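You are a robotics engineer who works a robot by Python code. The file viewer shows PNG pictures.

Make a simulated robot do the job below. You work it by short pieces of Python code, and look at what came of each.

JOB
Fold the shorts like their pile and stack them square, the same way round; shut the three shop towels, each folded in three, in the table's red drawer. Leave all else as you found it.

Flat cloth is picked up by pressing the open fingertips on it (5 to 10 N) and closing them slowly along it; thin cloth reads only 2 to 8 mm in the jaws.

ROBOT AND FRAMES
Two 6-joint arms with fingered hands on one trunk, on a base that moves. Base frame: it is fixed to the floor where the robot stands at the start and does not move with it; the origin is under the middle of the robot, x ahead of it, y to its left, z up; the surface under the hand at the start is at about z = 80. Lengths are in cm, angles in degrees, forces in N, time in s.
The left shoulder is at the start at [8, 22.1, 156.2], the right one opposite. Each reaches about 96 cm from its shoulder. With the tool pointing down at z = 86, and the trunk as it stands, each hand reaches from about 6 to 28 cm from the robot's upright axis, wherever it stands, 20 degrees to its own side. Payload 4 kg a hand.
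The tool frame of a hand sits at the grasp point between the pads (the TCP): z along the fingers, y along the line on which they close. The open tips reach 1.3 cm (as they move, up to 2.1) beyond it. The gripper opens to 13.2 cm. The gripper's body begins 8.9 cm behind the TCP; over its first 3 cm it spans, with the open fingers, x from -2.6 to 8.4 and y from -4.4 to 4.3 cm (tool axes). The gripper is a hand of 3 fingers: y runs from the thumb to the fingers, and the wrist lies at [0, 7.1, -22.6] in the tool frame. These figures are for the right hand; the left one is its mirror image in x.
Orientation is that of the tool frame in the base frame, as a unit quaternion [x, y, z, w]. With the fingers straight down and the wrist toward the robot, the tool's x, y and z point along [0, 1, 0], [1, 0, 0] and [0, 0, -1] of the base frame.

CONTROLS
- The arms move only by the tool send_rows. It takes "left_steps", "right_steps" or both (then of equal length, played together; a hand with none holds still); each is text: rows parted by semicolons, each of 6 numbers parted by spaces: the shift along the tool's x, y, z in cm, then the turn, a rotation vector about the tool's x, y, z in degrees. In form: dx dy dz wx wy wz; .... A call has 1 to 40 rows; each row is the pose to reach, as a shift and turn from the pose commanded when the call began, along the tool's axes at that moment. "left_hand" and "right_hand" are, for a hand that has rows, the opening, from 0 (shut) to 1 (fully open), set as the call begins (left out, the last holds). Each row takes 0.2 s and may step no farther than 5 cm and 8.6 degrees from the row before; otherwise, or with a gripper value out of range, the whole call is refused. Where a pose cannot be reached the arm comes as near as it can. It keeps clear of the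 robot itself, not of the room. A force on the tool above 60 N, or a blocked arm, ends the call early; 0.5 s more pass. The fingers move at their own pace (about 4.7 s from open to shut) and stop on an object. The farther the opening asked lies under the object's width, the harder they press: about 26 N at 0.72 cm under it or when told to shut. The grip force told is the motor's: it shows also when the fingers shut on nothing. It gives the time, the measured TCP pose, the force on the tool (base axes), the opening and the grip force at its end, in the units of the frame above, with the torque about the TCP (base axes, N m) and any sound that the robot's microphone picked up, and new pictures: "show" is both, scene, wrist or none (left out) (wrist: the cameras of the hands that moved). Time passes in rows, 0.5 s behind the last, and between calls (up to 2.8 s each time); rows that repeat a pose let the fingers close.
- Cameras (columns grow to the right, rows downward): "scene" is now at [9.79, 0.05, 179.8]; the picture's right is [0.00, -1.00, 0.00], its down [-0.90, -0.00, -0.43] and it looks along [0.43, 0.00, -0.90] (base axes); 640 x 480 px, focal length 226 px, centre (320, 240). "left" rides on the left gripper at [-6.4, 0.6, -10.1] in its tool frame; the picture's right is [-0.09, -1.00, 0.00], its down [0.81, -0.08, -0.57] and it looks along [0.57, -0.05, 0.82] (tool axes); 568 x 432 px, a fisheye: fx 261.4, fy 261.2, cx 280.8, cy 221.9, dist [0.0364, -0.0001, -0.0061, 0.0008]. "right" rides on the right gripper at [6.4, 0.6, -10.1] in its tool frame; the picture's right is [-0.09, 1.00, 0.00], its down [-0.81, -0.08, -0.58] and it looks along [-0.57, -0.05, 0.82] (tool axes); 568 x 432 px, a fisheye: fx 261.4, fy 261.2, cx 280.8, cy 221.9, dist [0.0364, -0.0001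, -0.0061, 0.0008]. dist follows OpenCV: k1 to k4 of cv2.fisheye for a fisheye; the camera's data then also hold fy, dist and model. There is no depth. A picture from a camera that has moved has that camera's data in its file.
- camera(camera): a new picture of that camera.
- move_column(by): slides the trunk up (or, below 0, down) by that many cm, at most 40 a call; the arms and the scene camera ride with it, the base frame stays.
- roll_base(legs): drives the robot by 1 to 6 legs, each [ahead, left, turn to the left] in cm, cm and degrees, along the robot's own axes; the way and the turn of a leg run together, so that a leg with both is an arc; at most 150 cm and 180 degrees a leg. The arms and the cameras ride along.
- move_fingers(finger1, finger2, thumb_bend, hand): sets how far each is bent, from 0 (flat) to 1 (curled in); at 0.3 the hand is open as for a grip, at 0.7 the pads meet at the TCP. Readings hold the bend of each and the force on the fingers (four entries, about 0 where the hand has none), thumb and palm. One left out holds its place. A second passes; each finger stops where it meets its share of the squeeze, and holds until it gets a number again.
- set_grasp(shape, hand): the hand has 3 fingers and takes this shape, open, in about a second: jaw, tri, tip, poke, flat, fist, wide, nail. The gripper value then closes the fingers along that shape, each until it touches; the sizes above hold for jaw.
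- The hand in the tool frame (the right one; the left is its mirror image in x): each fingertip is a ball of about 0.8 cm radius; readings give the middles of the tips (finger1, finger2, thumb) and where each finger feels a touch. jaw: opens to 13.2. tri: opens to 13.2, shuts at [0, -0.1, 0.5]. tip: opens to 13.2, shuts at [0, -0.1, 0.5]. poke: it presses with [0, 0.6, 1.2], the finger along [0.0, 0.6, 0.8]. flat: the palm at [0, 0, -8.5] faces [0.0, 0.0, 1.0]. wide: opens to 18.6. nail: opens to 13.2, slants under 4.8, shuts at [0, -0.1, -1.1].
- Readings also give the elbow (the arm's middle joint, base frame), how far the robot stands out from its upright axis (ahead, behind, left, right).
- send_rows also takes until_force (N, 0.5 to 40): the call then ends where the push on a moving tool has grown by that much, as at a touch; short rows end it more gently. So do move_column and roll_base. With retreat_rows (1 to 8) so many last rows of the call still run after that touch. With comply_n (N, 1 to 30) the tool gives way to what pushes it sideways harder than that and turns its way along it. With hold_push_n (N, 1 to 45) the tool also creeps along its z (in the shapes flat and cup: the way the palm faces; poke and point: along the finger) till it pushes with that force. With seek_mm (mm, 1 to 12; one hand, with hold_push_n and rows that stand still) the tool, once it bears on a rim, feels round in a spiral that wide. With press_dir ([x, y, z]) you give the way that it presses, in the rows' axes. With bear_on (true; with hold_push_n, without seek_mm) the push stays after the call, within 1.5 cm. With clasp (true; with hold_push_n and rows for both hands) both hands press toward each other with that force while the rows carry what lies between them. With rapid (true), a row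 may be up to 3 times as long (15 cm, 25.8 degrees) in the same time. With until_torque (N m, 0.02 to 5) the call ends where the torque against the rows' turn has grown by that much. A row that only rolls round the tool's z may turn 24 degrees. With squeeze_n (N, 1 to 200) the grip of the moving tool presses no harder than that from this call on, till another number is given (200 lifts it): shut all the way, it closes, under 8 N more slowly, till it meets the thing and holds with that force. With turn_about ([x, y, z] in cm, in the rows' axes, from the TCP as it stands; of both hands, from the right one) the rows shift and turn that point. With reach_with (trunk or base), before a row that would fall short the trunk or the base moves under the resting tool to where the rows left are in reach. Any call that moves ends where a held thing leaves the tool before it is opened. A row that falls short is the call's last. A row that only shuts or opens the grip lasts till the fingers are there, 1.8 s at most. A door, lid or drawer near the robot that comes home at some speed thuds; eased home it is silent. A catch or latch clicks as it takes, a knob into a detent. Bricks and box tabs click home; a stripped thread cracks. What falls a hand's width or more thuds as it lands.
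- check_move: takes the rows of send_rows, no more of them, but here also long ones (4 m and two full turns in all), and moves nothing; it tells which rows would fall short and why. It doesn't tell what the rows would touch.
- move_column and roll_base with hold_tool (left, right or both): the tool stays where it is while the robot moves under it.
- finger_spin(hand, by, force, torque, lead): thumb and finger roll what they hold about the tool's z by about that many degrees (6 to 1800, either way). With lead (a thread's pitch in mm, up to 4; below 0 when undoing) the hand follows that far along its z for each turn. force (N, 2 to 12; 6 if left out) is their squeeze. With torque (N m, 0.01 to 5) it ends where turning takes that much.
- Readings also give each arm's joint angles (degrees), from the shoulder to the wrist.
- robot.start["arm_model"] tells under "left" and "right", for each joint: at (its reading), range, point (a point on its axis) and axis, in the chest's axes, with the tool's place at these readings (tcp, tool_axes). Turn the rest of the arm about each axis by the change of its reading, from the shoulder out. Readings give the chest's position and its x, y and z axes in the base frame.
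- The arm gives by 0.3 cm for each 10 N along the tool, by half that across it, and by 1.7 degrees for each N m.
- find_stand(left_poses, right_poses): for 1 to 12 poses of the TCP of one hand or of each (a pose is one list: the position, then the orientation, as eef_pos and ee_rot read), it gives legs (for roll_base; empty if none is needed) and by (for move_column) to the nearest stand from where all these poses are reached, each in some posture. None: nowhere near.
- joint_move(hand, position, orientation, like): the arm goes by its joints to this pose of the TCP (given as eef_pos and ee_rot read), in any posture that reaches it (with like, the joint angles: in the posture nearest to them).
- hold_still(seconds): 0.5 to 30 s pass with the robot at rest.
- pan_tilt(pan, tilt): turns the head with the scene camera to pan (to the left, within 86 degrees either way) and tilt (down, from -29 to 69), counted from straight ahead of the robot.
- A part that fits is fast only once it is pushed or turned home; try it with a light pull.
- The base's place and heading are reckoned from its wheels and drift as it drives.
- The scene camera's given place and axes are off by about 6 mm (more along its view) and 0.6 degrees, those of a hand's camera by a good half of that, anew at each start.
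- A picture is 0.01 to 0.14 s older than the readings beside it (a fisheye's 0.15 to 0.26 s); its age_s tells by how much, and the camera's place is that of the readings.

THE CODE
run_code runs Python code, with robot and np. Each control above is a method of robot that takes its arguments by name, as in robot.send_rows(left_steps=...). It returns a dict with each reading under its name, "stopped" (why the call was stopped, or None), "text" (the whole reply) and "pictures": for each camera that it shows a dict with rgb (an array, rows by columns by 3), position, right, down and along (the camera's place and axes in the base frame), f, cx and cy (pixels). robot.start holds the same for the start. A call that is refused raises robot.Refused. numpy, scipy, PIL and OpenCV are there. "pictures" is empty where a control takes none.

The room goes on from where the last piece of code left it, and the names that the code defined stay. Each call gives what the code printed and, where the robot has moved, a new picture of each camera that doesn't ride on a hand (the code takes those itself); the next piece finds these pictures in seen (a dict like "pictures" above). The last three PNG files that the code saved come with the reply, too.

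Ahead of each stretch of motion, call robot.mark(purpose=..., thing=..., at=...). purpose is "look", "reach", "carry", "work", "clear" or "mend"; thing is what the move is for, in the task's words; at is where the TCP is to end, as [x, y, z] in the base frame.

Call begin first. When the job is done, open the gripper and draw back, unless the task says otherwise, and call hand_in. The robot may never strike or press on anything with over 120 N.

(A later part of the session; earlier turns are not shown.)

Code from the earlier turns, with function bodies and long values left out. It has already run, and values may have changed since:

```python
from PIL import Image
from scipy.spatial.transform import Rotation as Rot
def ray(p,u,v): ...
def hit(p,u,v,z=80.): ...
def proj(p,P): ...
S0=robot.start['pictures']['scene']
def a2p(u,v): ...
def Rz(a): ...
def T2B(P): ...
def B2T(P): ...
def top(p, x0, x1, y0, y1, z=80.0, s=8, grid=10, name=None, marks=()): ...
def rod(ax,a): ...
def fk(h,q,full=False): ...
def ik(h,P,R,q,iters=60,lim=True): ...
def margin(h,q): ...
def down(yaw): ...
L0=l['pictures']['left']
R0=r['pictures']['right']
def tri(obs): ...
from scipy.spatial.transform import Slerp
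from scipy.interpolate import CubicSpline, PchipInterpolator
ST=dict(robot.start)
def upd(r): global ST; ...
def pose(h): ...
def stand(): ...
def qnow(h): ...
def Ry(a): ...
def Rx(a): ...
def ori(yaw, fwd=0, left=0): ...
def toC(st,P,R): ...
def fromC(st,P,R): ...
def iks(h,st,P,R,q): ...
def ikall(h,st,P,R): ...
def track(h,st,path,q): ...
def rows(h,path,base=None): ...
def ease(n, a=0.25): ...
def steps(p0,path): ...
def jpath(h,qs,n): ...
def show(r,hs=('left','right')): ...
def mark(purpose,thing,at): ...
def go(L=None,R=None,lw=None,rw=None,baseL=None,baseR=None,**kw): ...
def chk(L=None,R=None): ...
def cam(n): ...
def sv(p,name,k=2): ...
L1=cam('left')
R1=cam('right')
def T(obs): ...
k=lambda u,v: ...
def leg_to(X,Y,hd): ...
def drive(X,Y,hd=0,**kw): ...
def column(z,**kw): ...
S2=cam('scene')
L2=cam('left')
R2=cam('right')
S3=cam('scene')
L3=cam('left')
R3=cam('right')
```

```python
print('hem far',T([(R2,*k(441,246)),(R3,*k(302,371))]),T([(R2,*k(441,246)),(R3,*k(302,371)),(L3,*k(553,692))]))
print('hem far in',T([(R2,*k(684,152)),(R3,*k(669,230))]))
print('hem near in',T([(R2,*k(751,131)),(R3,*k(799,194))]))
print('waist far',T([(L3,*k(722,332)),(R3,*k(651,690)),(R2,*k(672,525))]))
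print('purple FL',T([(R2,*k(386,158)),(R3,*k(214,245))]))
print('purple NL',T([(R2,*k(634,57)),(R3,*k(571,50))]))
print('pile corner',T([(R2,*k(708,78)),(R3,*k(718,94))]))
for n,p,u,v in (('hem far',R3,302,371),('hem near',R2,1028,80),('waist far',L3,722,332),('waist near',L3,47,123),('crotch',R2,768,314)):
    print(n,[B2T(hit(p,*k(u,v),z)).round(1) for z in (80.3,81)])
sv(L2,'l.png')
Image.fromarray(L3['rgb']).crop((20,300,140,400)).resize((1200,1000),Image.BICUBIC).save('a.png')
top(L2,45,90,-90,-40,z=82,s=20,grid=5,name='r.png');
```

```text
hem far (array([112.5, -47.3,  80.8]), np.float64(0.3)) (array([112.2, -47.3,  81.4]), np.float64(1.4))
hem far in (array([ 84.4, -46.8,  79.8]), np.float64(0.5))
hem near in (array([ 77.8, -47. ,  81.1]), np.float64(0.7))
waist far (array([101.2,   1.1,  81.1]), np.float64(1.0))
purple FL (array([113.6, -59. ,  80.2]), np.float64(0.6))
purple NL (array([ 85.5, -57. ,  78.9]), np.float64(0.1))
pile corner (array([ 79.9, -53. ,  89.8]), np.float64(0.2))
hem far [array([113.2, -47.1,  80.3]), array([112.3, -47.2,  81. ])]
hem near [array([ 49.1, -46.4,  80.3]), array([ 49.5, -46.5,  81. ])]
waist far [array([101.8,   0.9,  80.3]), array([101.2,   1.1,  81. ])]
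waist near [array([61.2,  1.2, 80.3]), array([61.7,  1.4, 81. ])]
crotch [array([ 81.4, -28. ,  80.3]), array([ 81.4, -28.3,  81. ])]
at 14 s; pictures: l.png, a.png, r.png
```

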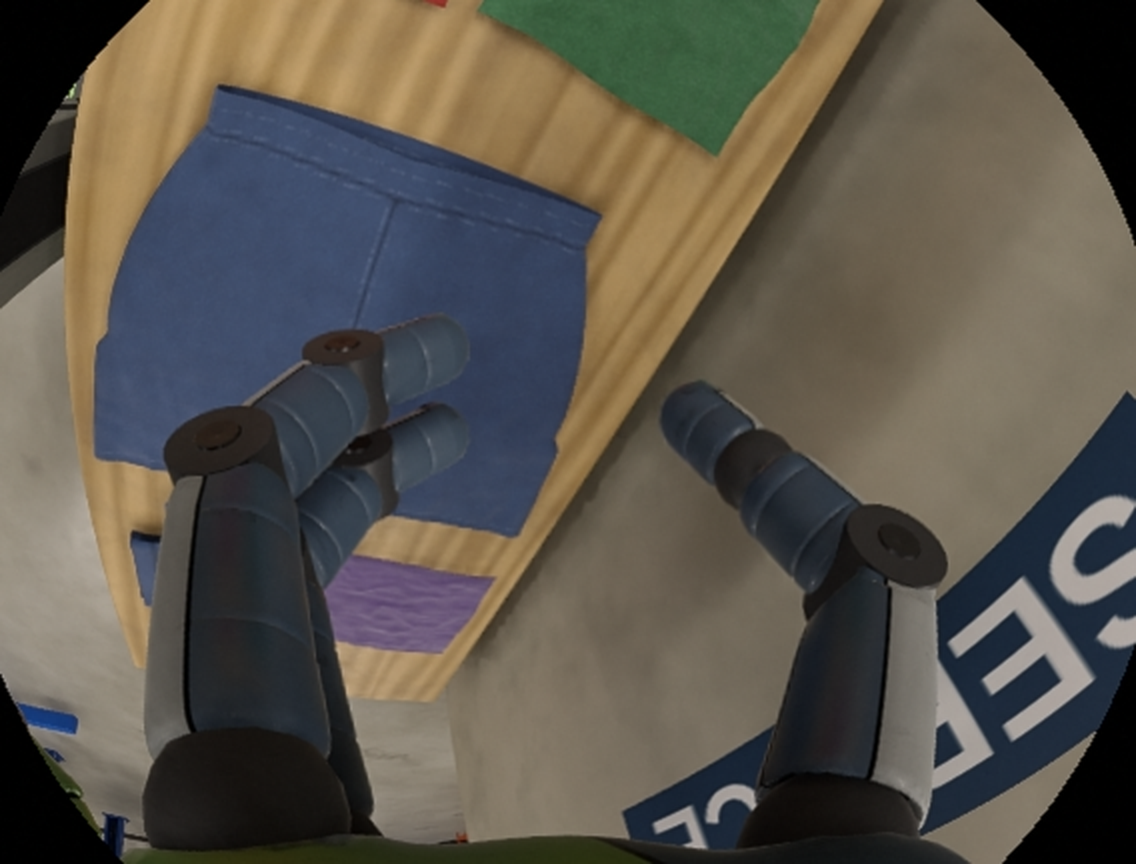

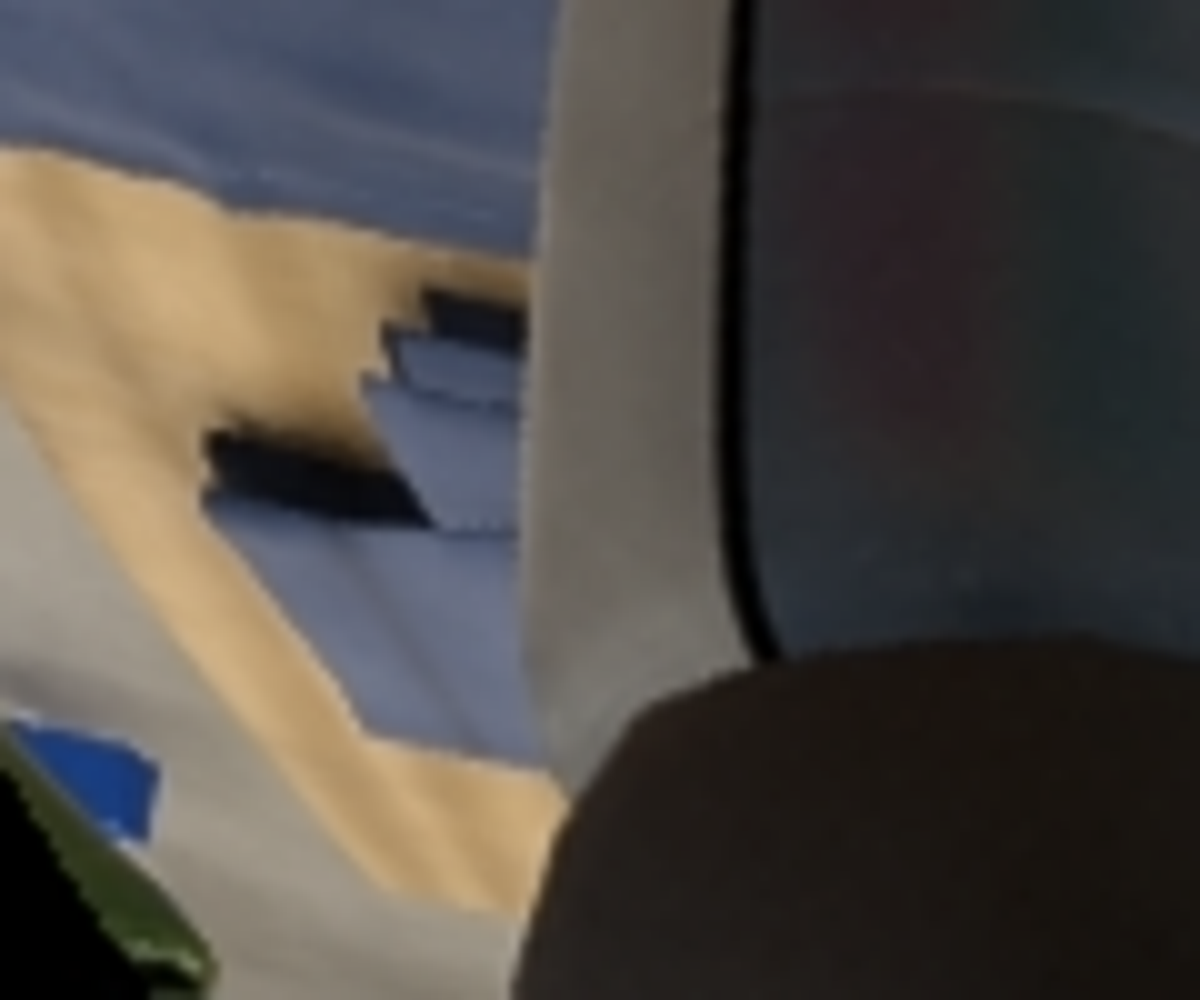

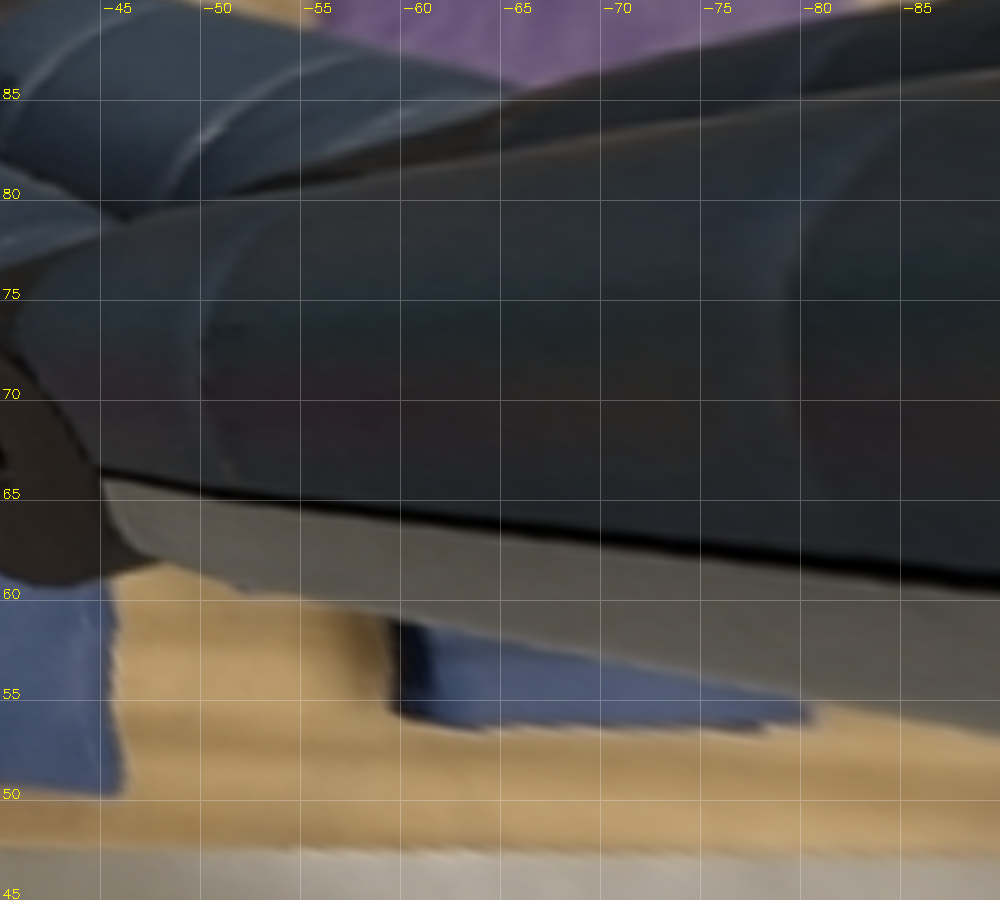

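```python
def spath(p0,way,n,s=None,a=0.25):
    # smooth path through waypoints [(P,R),...], n rows
    pts=[p0]+list(way); Ps=np.array([np.asarray(p[0],float) for p in pts])
    if s is None:
        d=[np.linalg.norm(Ps[i+1]-Ps[i])+0.25*np.degrees(Rot.from_matrix(pts[i][1].T@pts[i+1][1]).magnitude())+1e-3 for i in range(len(pts)-1)]
        s=np.r_[0,np.cumsum(d)]; s=s/s[-1]
    cs=PchipInterpolator(s,Ps); sl=Slerp(s,Rot.from_matrix([p[1] for p in pts]))
    return [(cs(t),sl(min(max(t,0),1)).as_matrix()) for t in ease(n,a)]
def test(h,path,st=None,q=None):
    qs,es=track(h,stand() if st is None else st,path,qnow(h) if q is None else q)
    print(h,'err %.2f'%es.max(),'margin %.0f'%min(margin(h,x) for x in qs),'|j5|min %.0f'%np.abs(qs[:,4]).min(),'dq %.0f'%(np.abs(np.diff(qs,axis=0)).max() if len(qs)>1 else 0),'end',qs[-1].round(0),'steps',np.round(steps(path[0],path[1:]),1) if len(path)>1 else '')
    return qs[-1]
gR=np.array([108.4,-44.4,83.2]); gL=np.array([97.4,-2.1,83.2])
pr=spath(pose('right'),[(gR+[-4,0,5],ori(160,3)),(gR,ori(160))],12)
pl=spath(pose('left'),[(gL+[-2.5,0,5],ori(-160,3)),(gL,ori(-160))],12)
test('right',pr); test('left',pl)
mark('reach','shorts',gR)
r=go(pl,pr)
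def wr(hs=('left','right'),k=2):
    out={}
    for h in hs: out[h]=cam(h); sv(out[h],h[0]+'.png',k)
    return out
W=wr()
```

```text
right err 0.01 margin 8 |j5|min 64 dq 9 end [  -3.   39.   61.  -17.  -64. -154.] steps [3.2 1.7]
left err 0.01 margin 8 |j5|min 75 dq 5 end [  -4.   21.   90.  -15.  -75. -157.] steps [2.3 1.8]
t 17.0 stopped None
  left [97.38 -2.07 83.09] z [ 0.  0. -1.] yaw -160 F [-0.2 -0.5  0.6] w 4.42 g 0.1 q [  -4.   21.   92.  -16.  -75. -158.]
  right [108.32 -44.36  83.11] z [-0. -0. -1.] yaw 160 F [-0.7 -0.1  0.4] w 4.53 g 0.0 q [  -3.   38.   63.  -16.  -64. -154.]
  stand [ 33.2 -23.6   0.6 130. ]
at 17 s; pictures: scene, l.png, r.png
```

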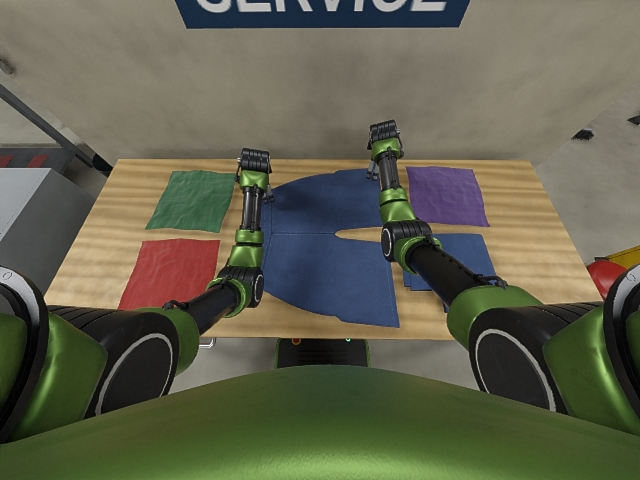

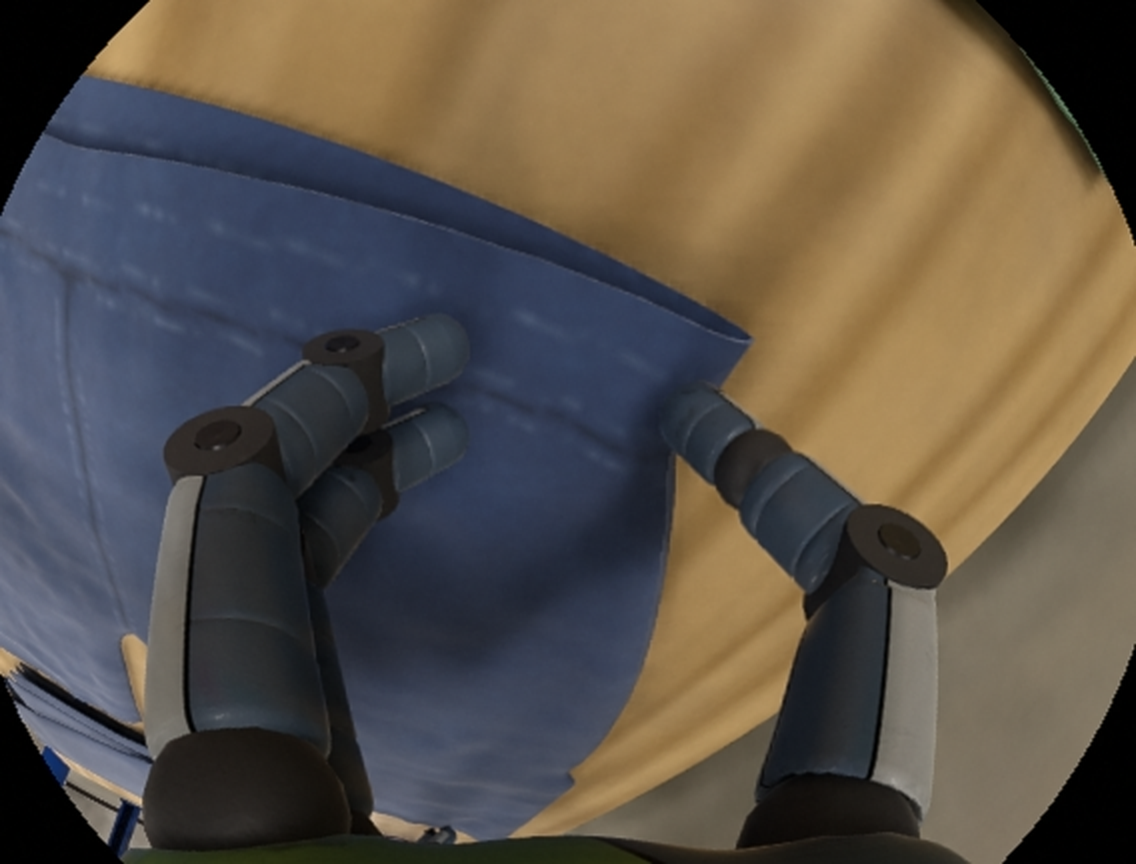

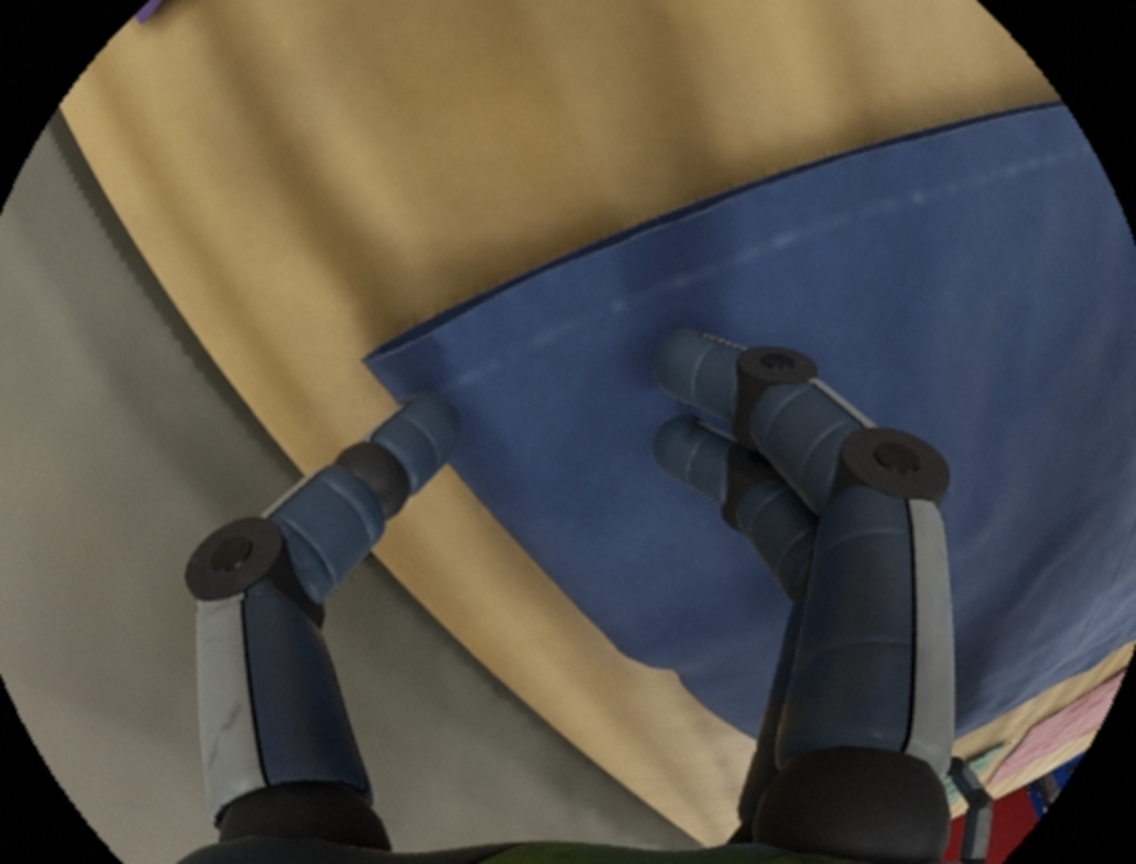

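```python
print(T([(R3,*k(302,371)),(W['right'],*k(361,360))]),T([(L3,*k(722,332)),(W['left'],*k(752,341))]))
def tips(h):
    P,R=pose(h); return (P+np.array(ST[h+'_fingertips'])@R.T).round(2)
print(tips('left'),tips('right'))
def line(h,d,n,R=None):
    P,R0=pose(h); return spath((P,R0),[(P+np.array(d,float),R0 if R is None else R)],n)
def still(h,n): return [pose(h)]*n
r=go(line('left',[0,0,-0.6],2)+[line('left',[0,0,-0.6],2)[-1]]*6,line('right',[0,0,-0.6],2)+[line('right',[0,0,-0.6],2)[-1]]*6,hold_push_n=7)
print(r['text'])
W=wr()
```

```text
(array([113.5, -47. ,  80.1]), np.float64(0.0)) (array([101.7,   1. ,  80.4]), np.float64(0.7))
[[ 94.19  -1.99  82.6 ]
 [ 94.92  -4.3   82.59]
 [100.27  -1.    82.68]] [[105.12 -44.48  82.67]
 [106.   -42.15  82.66]
 [111.26 -45.44  82.69]]
t 19.3 stopped None
  left [97.37 -2.08 81.61] z [ 0.  0. -1.] yaw -160 F [-0.8  0.   7.1] w 4.5 g 0.2 q [  -4.   20.   90.  -16.  -73. -157.]
  right [108.32 -44.34  81.57] z [ 0. -0. -1.] yaw 160 F [-0.8  0.   6.5] w 4.4 g 0.1 q [  -3.   38.   60.  -17.  -62. -154.]
  stand [ 33.  -23.6   0.6 130. ]
t: 19.3
left_eef_pos: [90.6, -35.73, 81.61]
left_ee_rot: [-0.705, 0.709, -0.001, 0.002]
left_ft_force: [-0.7, 0.3, 7.1]
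left_mean force: [-0.22, -0.1, 5.39]
left_moment: [0.0, 0.12, 0.0]
left_gripper_width: 4.5
left_grasp_force: 0.2
left_shape: jaw
left_bend: [0.57, 0.57, 0.57]
left_finger forces: [0.1, 0.0, 0.0, 0.1, 0.1, 0.0]
left_fingertips: [[-1.17, 2.97, 0.48], [1.25, 3.07, 0.49], [0.03, -3.16, 0.35]]
left_joint angles: [-4.2, 20.4, 0.0, 89.5, -15.7, -72.7, -156.9]
left_elbow: [52.7, -22.1, 96.2]
right_eef_pos: [86.21, -79.17, 81.57]
right_ee_rot: [-0.421, 0.907, -0.001, 0.0]
right_ft_force: [-0.7, 0.3, 6.5]
right_mean force: [-0.46, 0.18, 4.89]
right_moment: [-0.02, -0.06, 0.0]
right_gripper_width: 4.4
right_grasp_force: 0.1
right_shape: jaw
right_bend: [0.57, 0.57, 0.57]
right_finger forces: [0.1, 0.0, 0.1, 0.0, 0.1, 0.0]
right_fingertips: [[1.2, 2.96, 0.44], [-1.29, 2.93, 0.45], [-0.01, -3.23, 0.51]]
right_joint angles: [-2.9, 38.2, 0.0, 60.4, -16.9, -61.8, -153.5]
right_elbow: [47.7, -64.6, 102.9]
left joints allow a turn about the tool's z of: [10.0, -90.0]
right joints allow a turn about the tool's z of: [60.0, -10.0]
trunk travel left (down, up): [-55.3, 28.7]
robot x, y, heading: [22.52, -33.59, -19.6]
stands out: [82.0, 29.0, 30.0, 30.0]
chest position: [22.75, -33.62, 130.05]
chest axes: [[0.9417, -0.3364, -0.0019], [0.3364, 0.9417, 0.0], [0.0018, -0.0007, 1.0]]
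head pan, tilt: [0.3, 64.2]
at 19 s; pictures: scene, l.png, r.png
```

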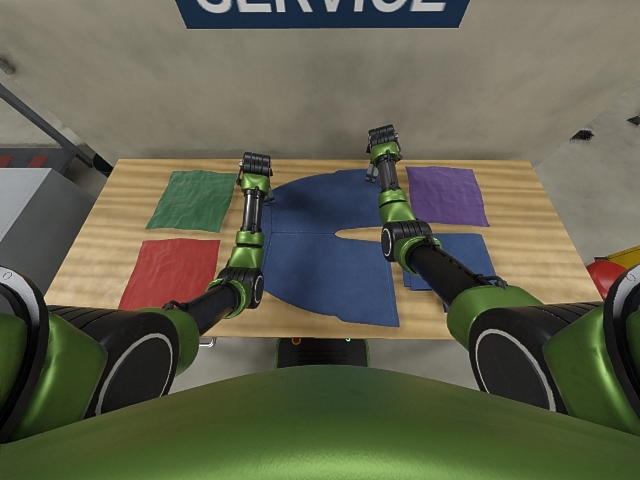

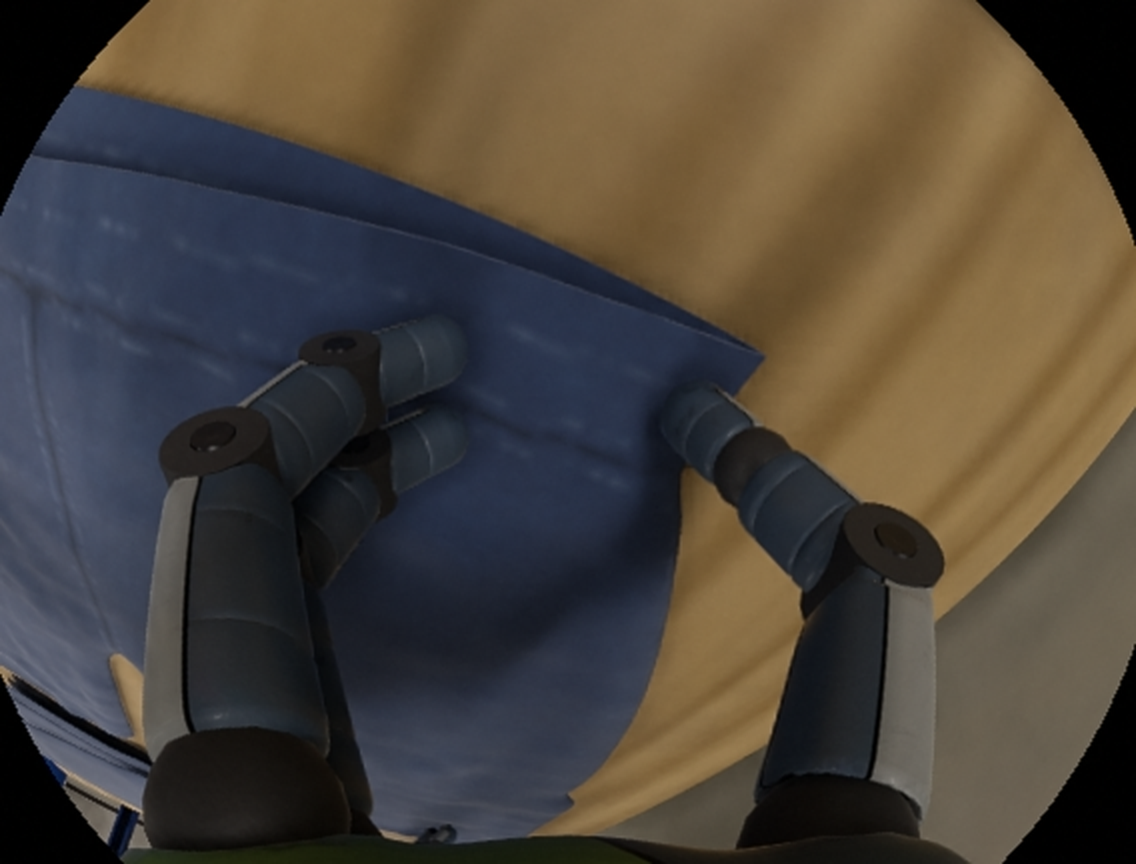

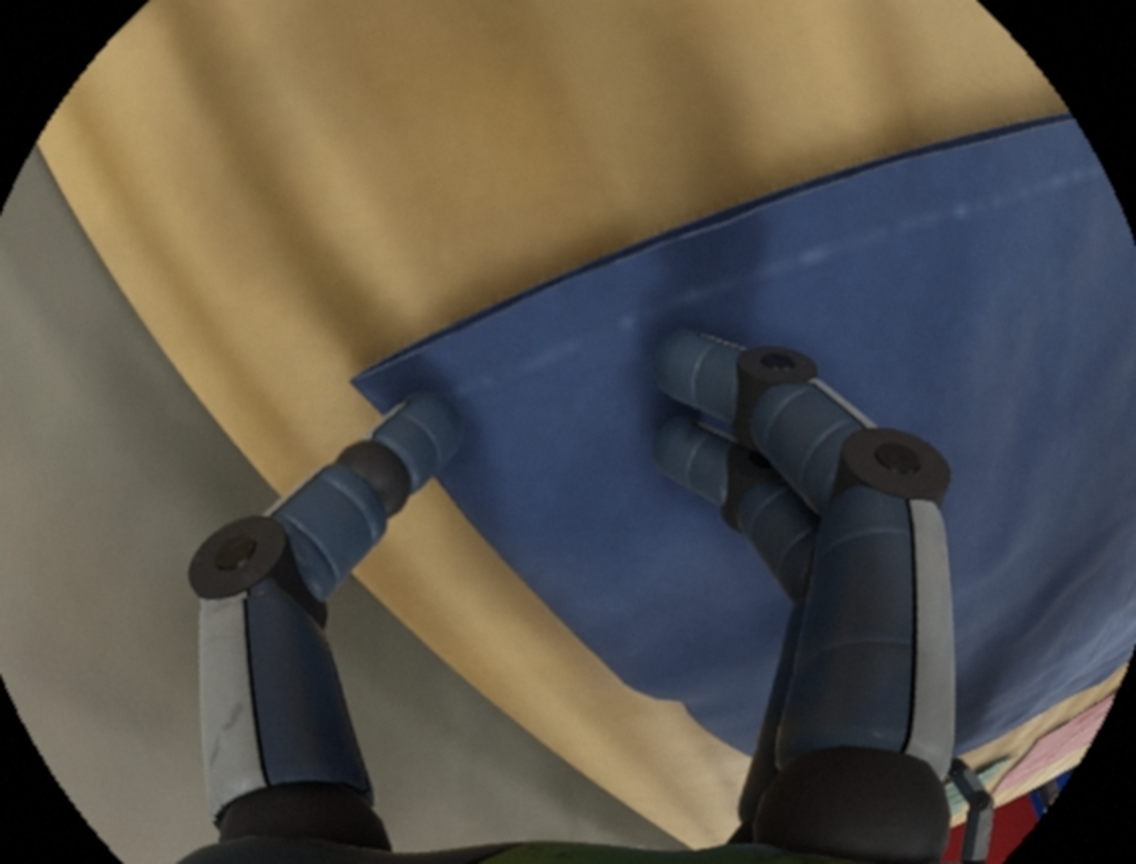

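```python
mark('work','shorts',pose('right')[0])
r=go(still('left',10),still('right',10),0,0,hold_push_n=7,squeeze_n=7.5)
print(r['text'][:1500])
W=wr()
```

```text
t 23.9 stopped None
  left [97.36 -2.19 81.74] z [ 0.  0. -1.] yaw -160 F [-0.5 -3.   6.4] w 0.0 g 7.9 q [  -4.   20.   90.  -16.  -73. -157.]
  right [108.27 -44.27  81.65] z [-0.  0. -1.] yaw 160 F [-2.   2.2  7.2] w 0.06 g 7.5 q [  -3.   38.   60.  -17.  -62. -154.]
  stand [ 33.  -23.6   0.6 130. ]
t: 23.9
left_eef_pos: [90.55, -35.83, 81.74]
left_ee_rot: [-0.705, 0.709, -0.002, 0.001]
left_ft_force: [-1.5, -2.6, 6.4]
left_mean force: [-1.51, -2.32, 6.83]
left_moment: [0.02, 0.09, 0.02]
left_gripper_width: 0.0
left_grasp_force: 7.9
left_shape: jaw
left_bend: [0.66, 0.67, 0.7]
left_finger forces: [0.1, 0.1, 0.0, 0.1, 0.0, 0.0]
left_fingertips: [[-1.22, 1.37, 0.52], [1.16, 1.32, 0.56], [0.03, -0.59, 0.53]]
left_joint angles: [-4.2, 20.3, 0.0, 89.7, -15.6, -72.7, -156.8]
left_elbow: [52.6, -22.1, 96.2]
right_eef_pos: [86.19, -79.08, 81.65]
right_ee_rot: [-0.421, 0.907, 0.002, 0.0]
right_ft_force: [-1.1, 2.8, 7.2]
right_mean force: [-0.91, 2.74, 7.07]
right_moment: [0.1, 0.08, -0.04]
right_gripper_width: 0.06
right_grasp_force: 7.5
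right_shape: jaw
right_bend: [0.66, 0.67, 0.7]
right_finger forces: [0.1, 0.0, 0.1, 0.0, 0.1, 0.0]
right_fingertips: [[1.24, 1.42, 0.67], [-1.12, 1.26, 0.65], [-0.01, -0.56, 0.41]]
right_joint angles: [-2.9, 38.3, 0.0, 60.2, -16.7, -62.1, -153.5]
right_elbow: [47.7, -64.6, 103.0]
left joints allow a turn about the tool's z of: [10.0, -90.0]
right joints allow a turn about the tool's z of: [60.0, -10.0]
trunk travel left (down, up): [-55.3, 28.7]
robot x, y, heading: [22.52, -33.59, -19.6]
stands out: [81.0, 29.0, 30.0, 30.0]
chest position: [22.72, -33.59, 130.05]
chest axes: [[0.9417, -0.3364, -0.0016], [0.3364, 0.9417, -0.0001], [0.0016, -0.0005, 1.0]]
head pan, tilt: [0.3, 64.2]
at 24 s; pictures: scene, l.png, r.png
```

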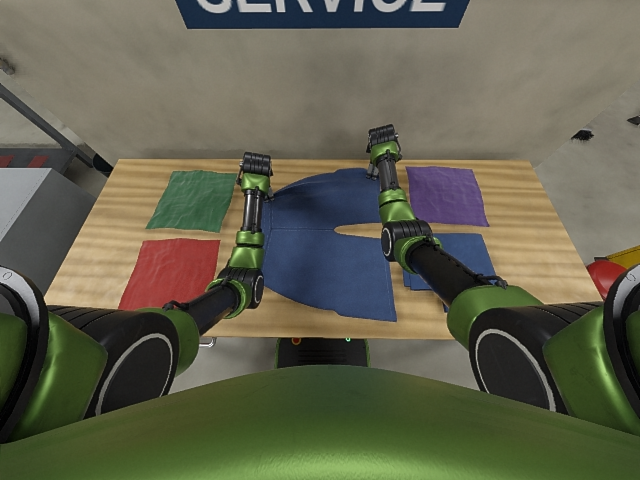

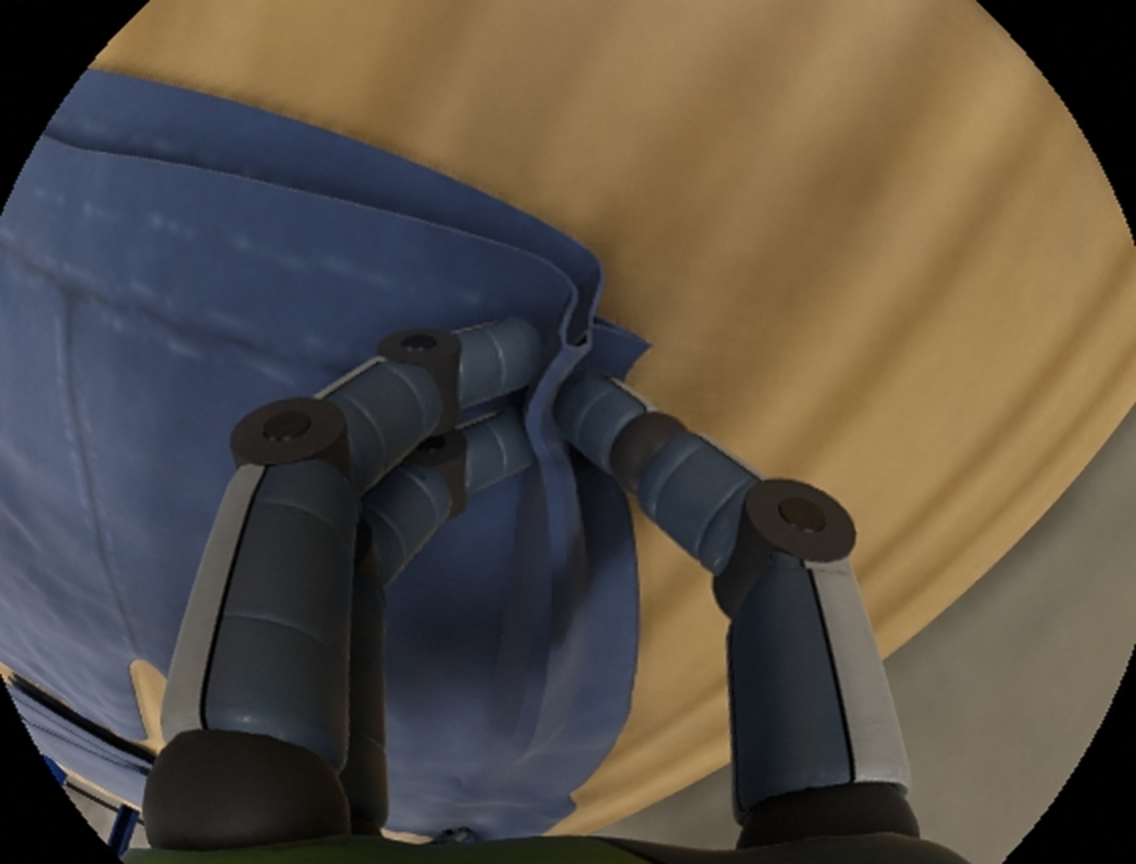

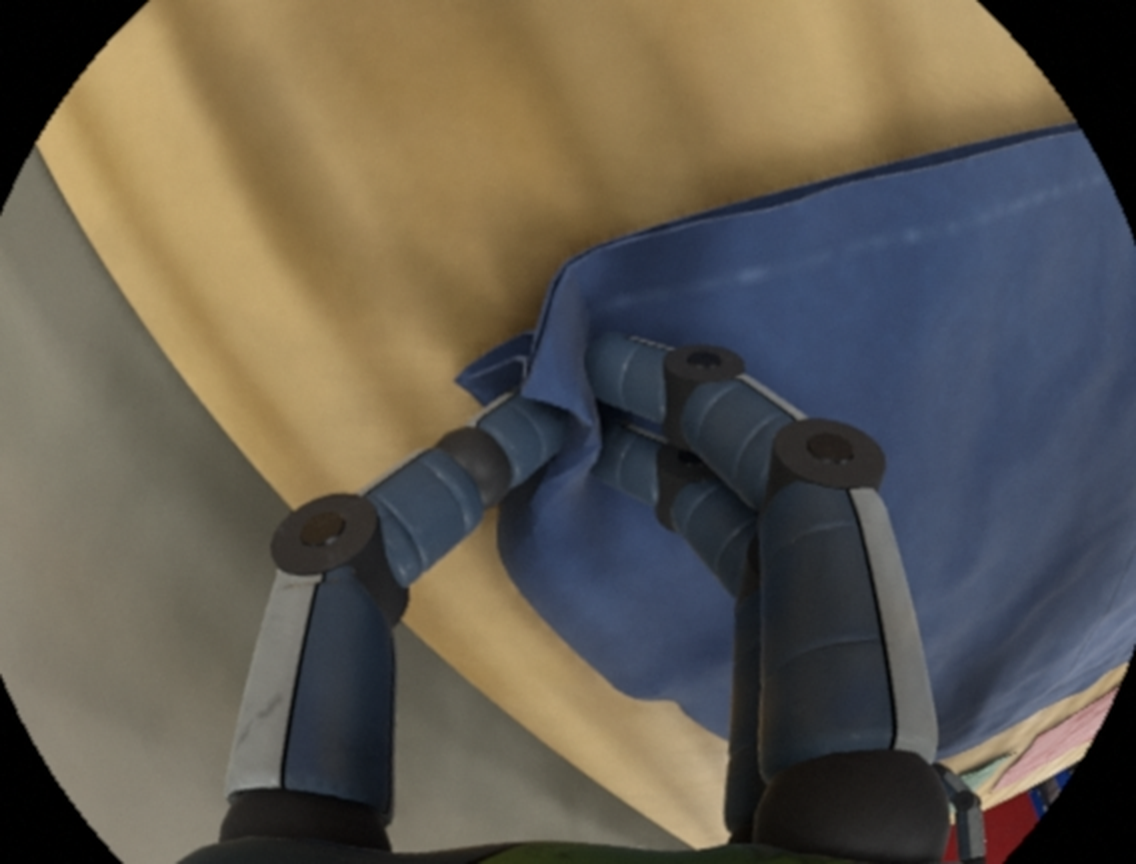

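```python
S=cam('scene'); top(S,45,120,-90,10,z=80.5,s=12,grid=5,name='a.png')
Xc=83.2
def arc(h,Xc,H,n,Y1,R1,bulge=0.88):
    P,R=pose(h); L=P[0]-Xc
    mid=np.array([Xc+L*0.707*bulge,(P[1]+Y1)/2,P[2]+(H-P[2])*0.707*bulge])
    q1=np.array([Xc+L*0.95,P[1]*0.4+Y1*0.6,P[2]+(H-P[2])*0.17])
    Rm=Slerp([0,1],Rot.from_matrix([R,R1]))
    return spath((P,R),[(q1,Rm(0.1).as_matrix()),(mid,Rm(0.5).as_matrix()),(np.array([Xc,Y1,H]),R1)],n,s=[0,0.14,0.5,1])
pr=arc('right',Xc,106,16,-43.6,ori(163,12)); pl=arc('left',Xc,94.7,16,-2.6,ori(-163,12))
test('right',pr); test('left',pl)
mark('work','shorts',pr[-1][0])
r=go(pl,pr,squeeze_n=15)
W=wr()
```

```text
right err 0.02 margin 4 |j5|min 62 dq 8 end [  -7.   19.  141.  -18. -109. -168.] steps [3.4 1.2]
left err 0.02 margin 10 |j5|min 73 dq 4 end [  -6.    3.  134.  -15.  -87. -162.] steps [1.8 1.1]
t 27.5 stopped None
  left [83.3  -2.49 94.43] z [ 0.2   0.   -0.98] yaw -162 F [ 0.6 -1.1 -0.7] w 0.0 g 15.0 q [  -6.    3.  134.  -15.  -88. -162.]
  right [ 83.23 -43.64 105.63] z [ 0.21  0.   -0.98] yaw 162 F [ 0.1  0.4 -0.3] w 0.05 g 15.1 q [  -7.   18.  141.  -18. -109. -168.]
  stand [ 33.  -23.6   0.6 130. ]
at 28 s; pictures: scene, a.png, l.png, r.png
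```

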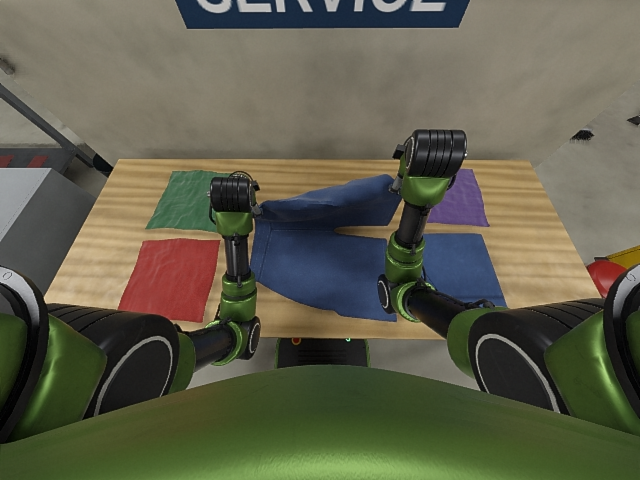

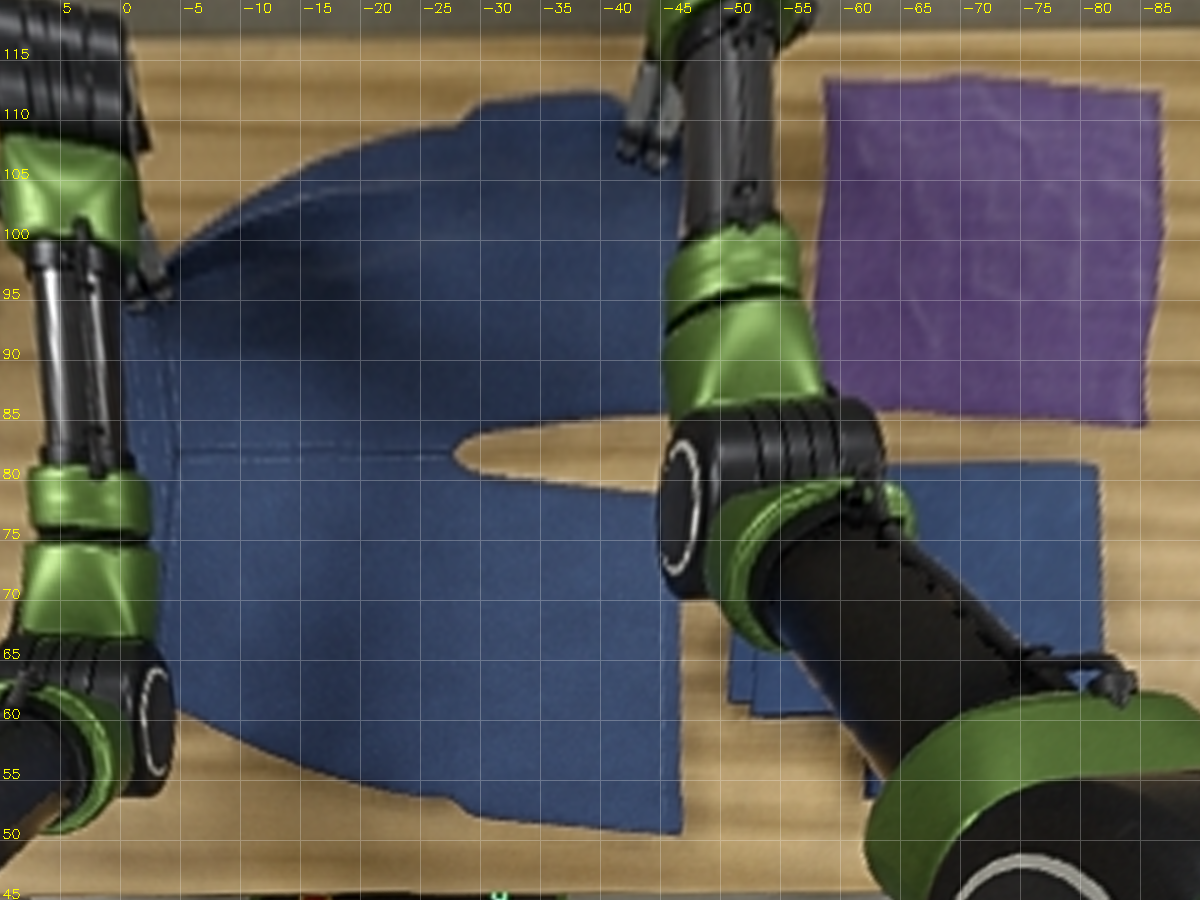

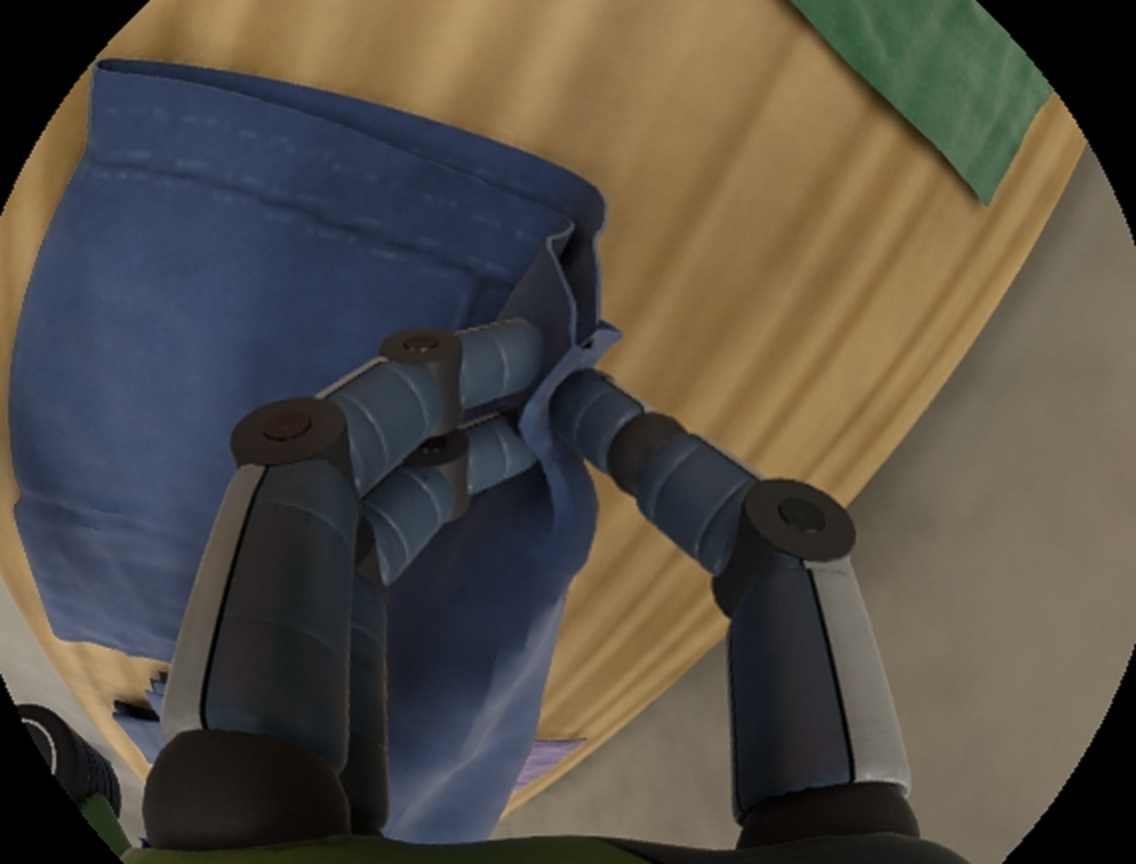

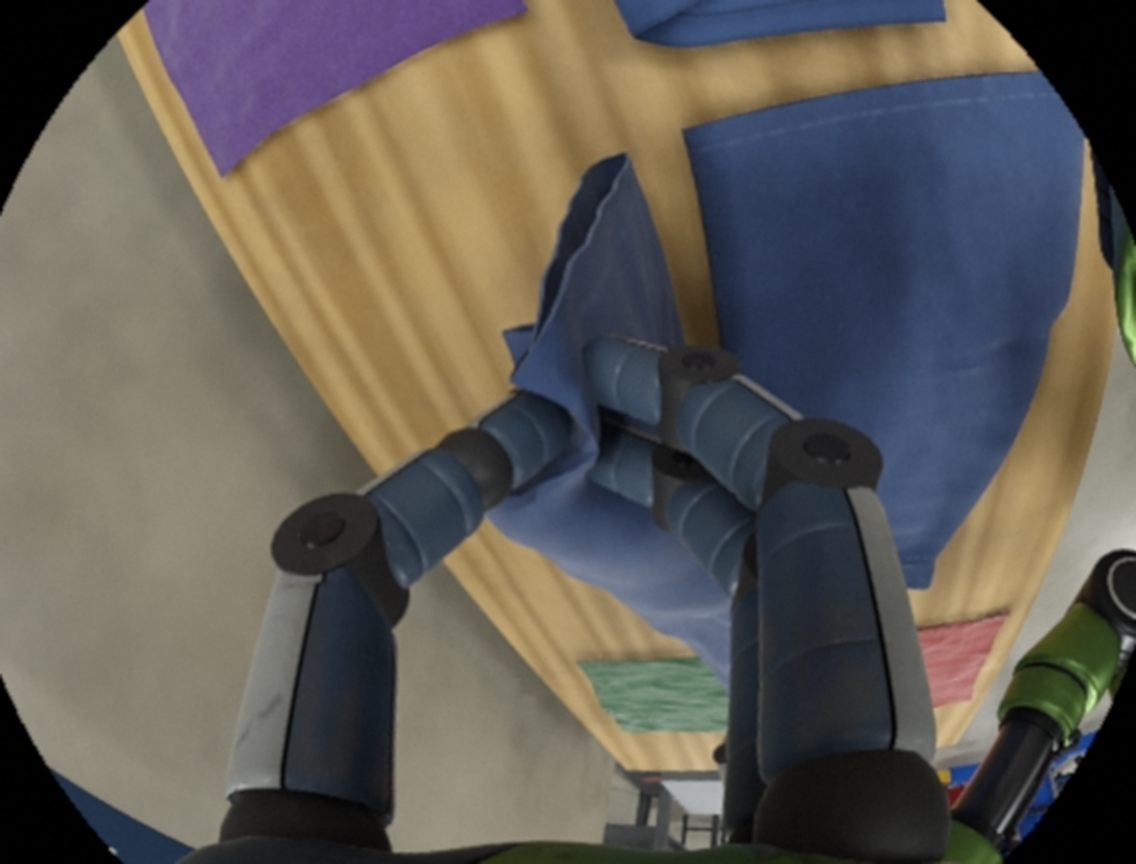

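```python
mark('work','shorts',pose('right')[0])
r=upd(robot.roll_base(legs=[[-22,0,0]],hold_tool='both')); show(r)
S=cam('scene'); top(S,45,120,-90,10,z=80.5,s=12,grid=5,name='a.png')
W=wr(())
W={h:cam(h) for h in ('left','right')}
top(W['left'],45,100,-50,10,z=80.5,s=12,grid=5,name='l.png'); top(W['right'],45,100,-60,5,z=80.5,s=12,grid=5,name='r.png');
```

```text
t 33.0 stopped None
  left [83.58 -2.14 94.35] z [ 0.21  0.   -0.98] yaw -162 F [-0.3 -1.1 -0.2] w 0.0 g 15.0 q [  -4.   31.   92.  -14.  -73. -161.]
  right [ 83.66 -43.21 105.58] z [ 0.21  0.   -0.98] yaw 163 F [-0.7  1.  -0.2] w 0.05 g 15.2 q [  -4.   40.   98.  -14.  -88. -163.]
  stand [ 11.6 -23.8   0.9 130. ]
at 34 s; pictures: scene, a.png, l.png, r.png
```

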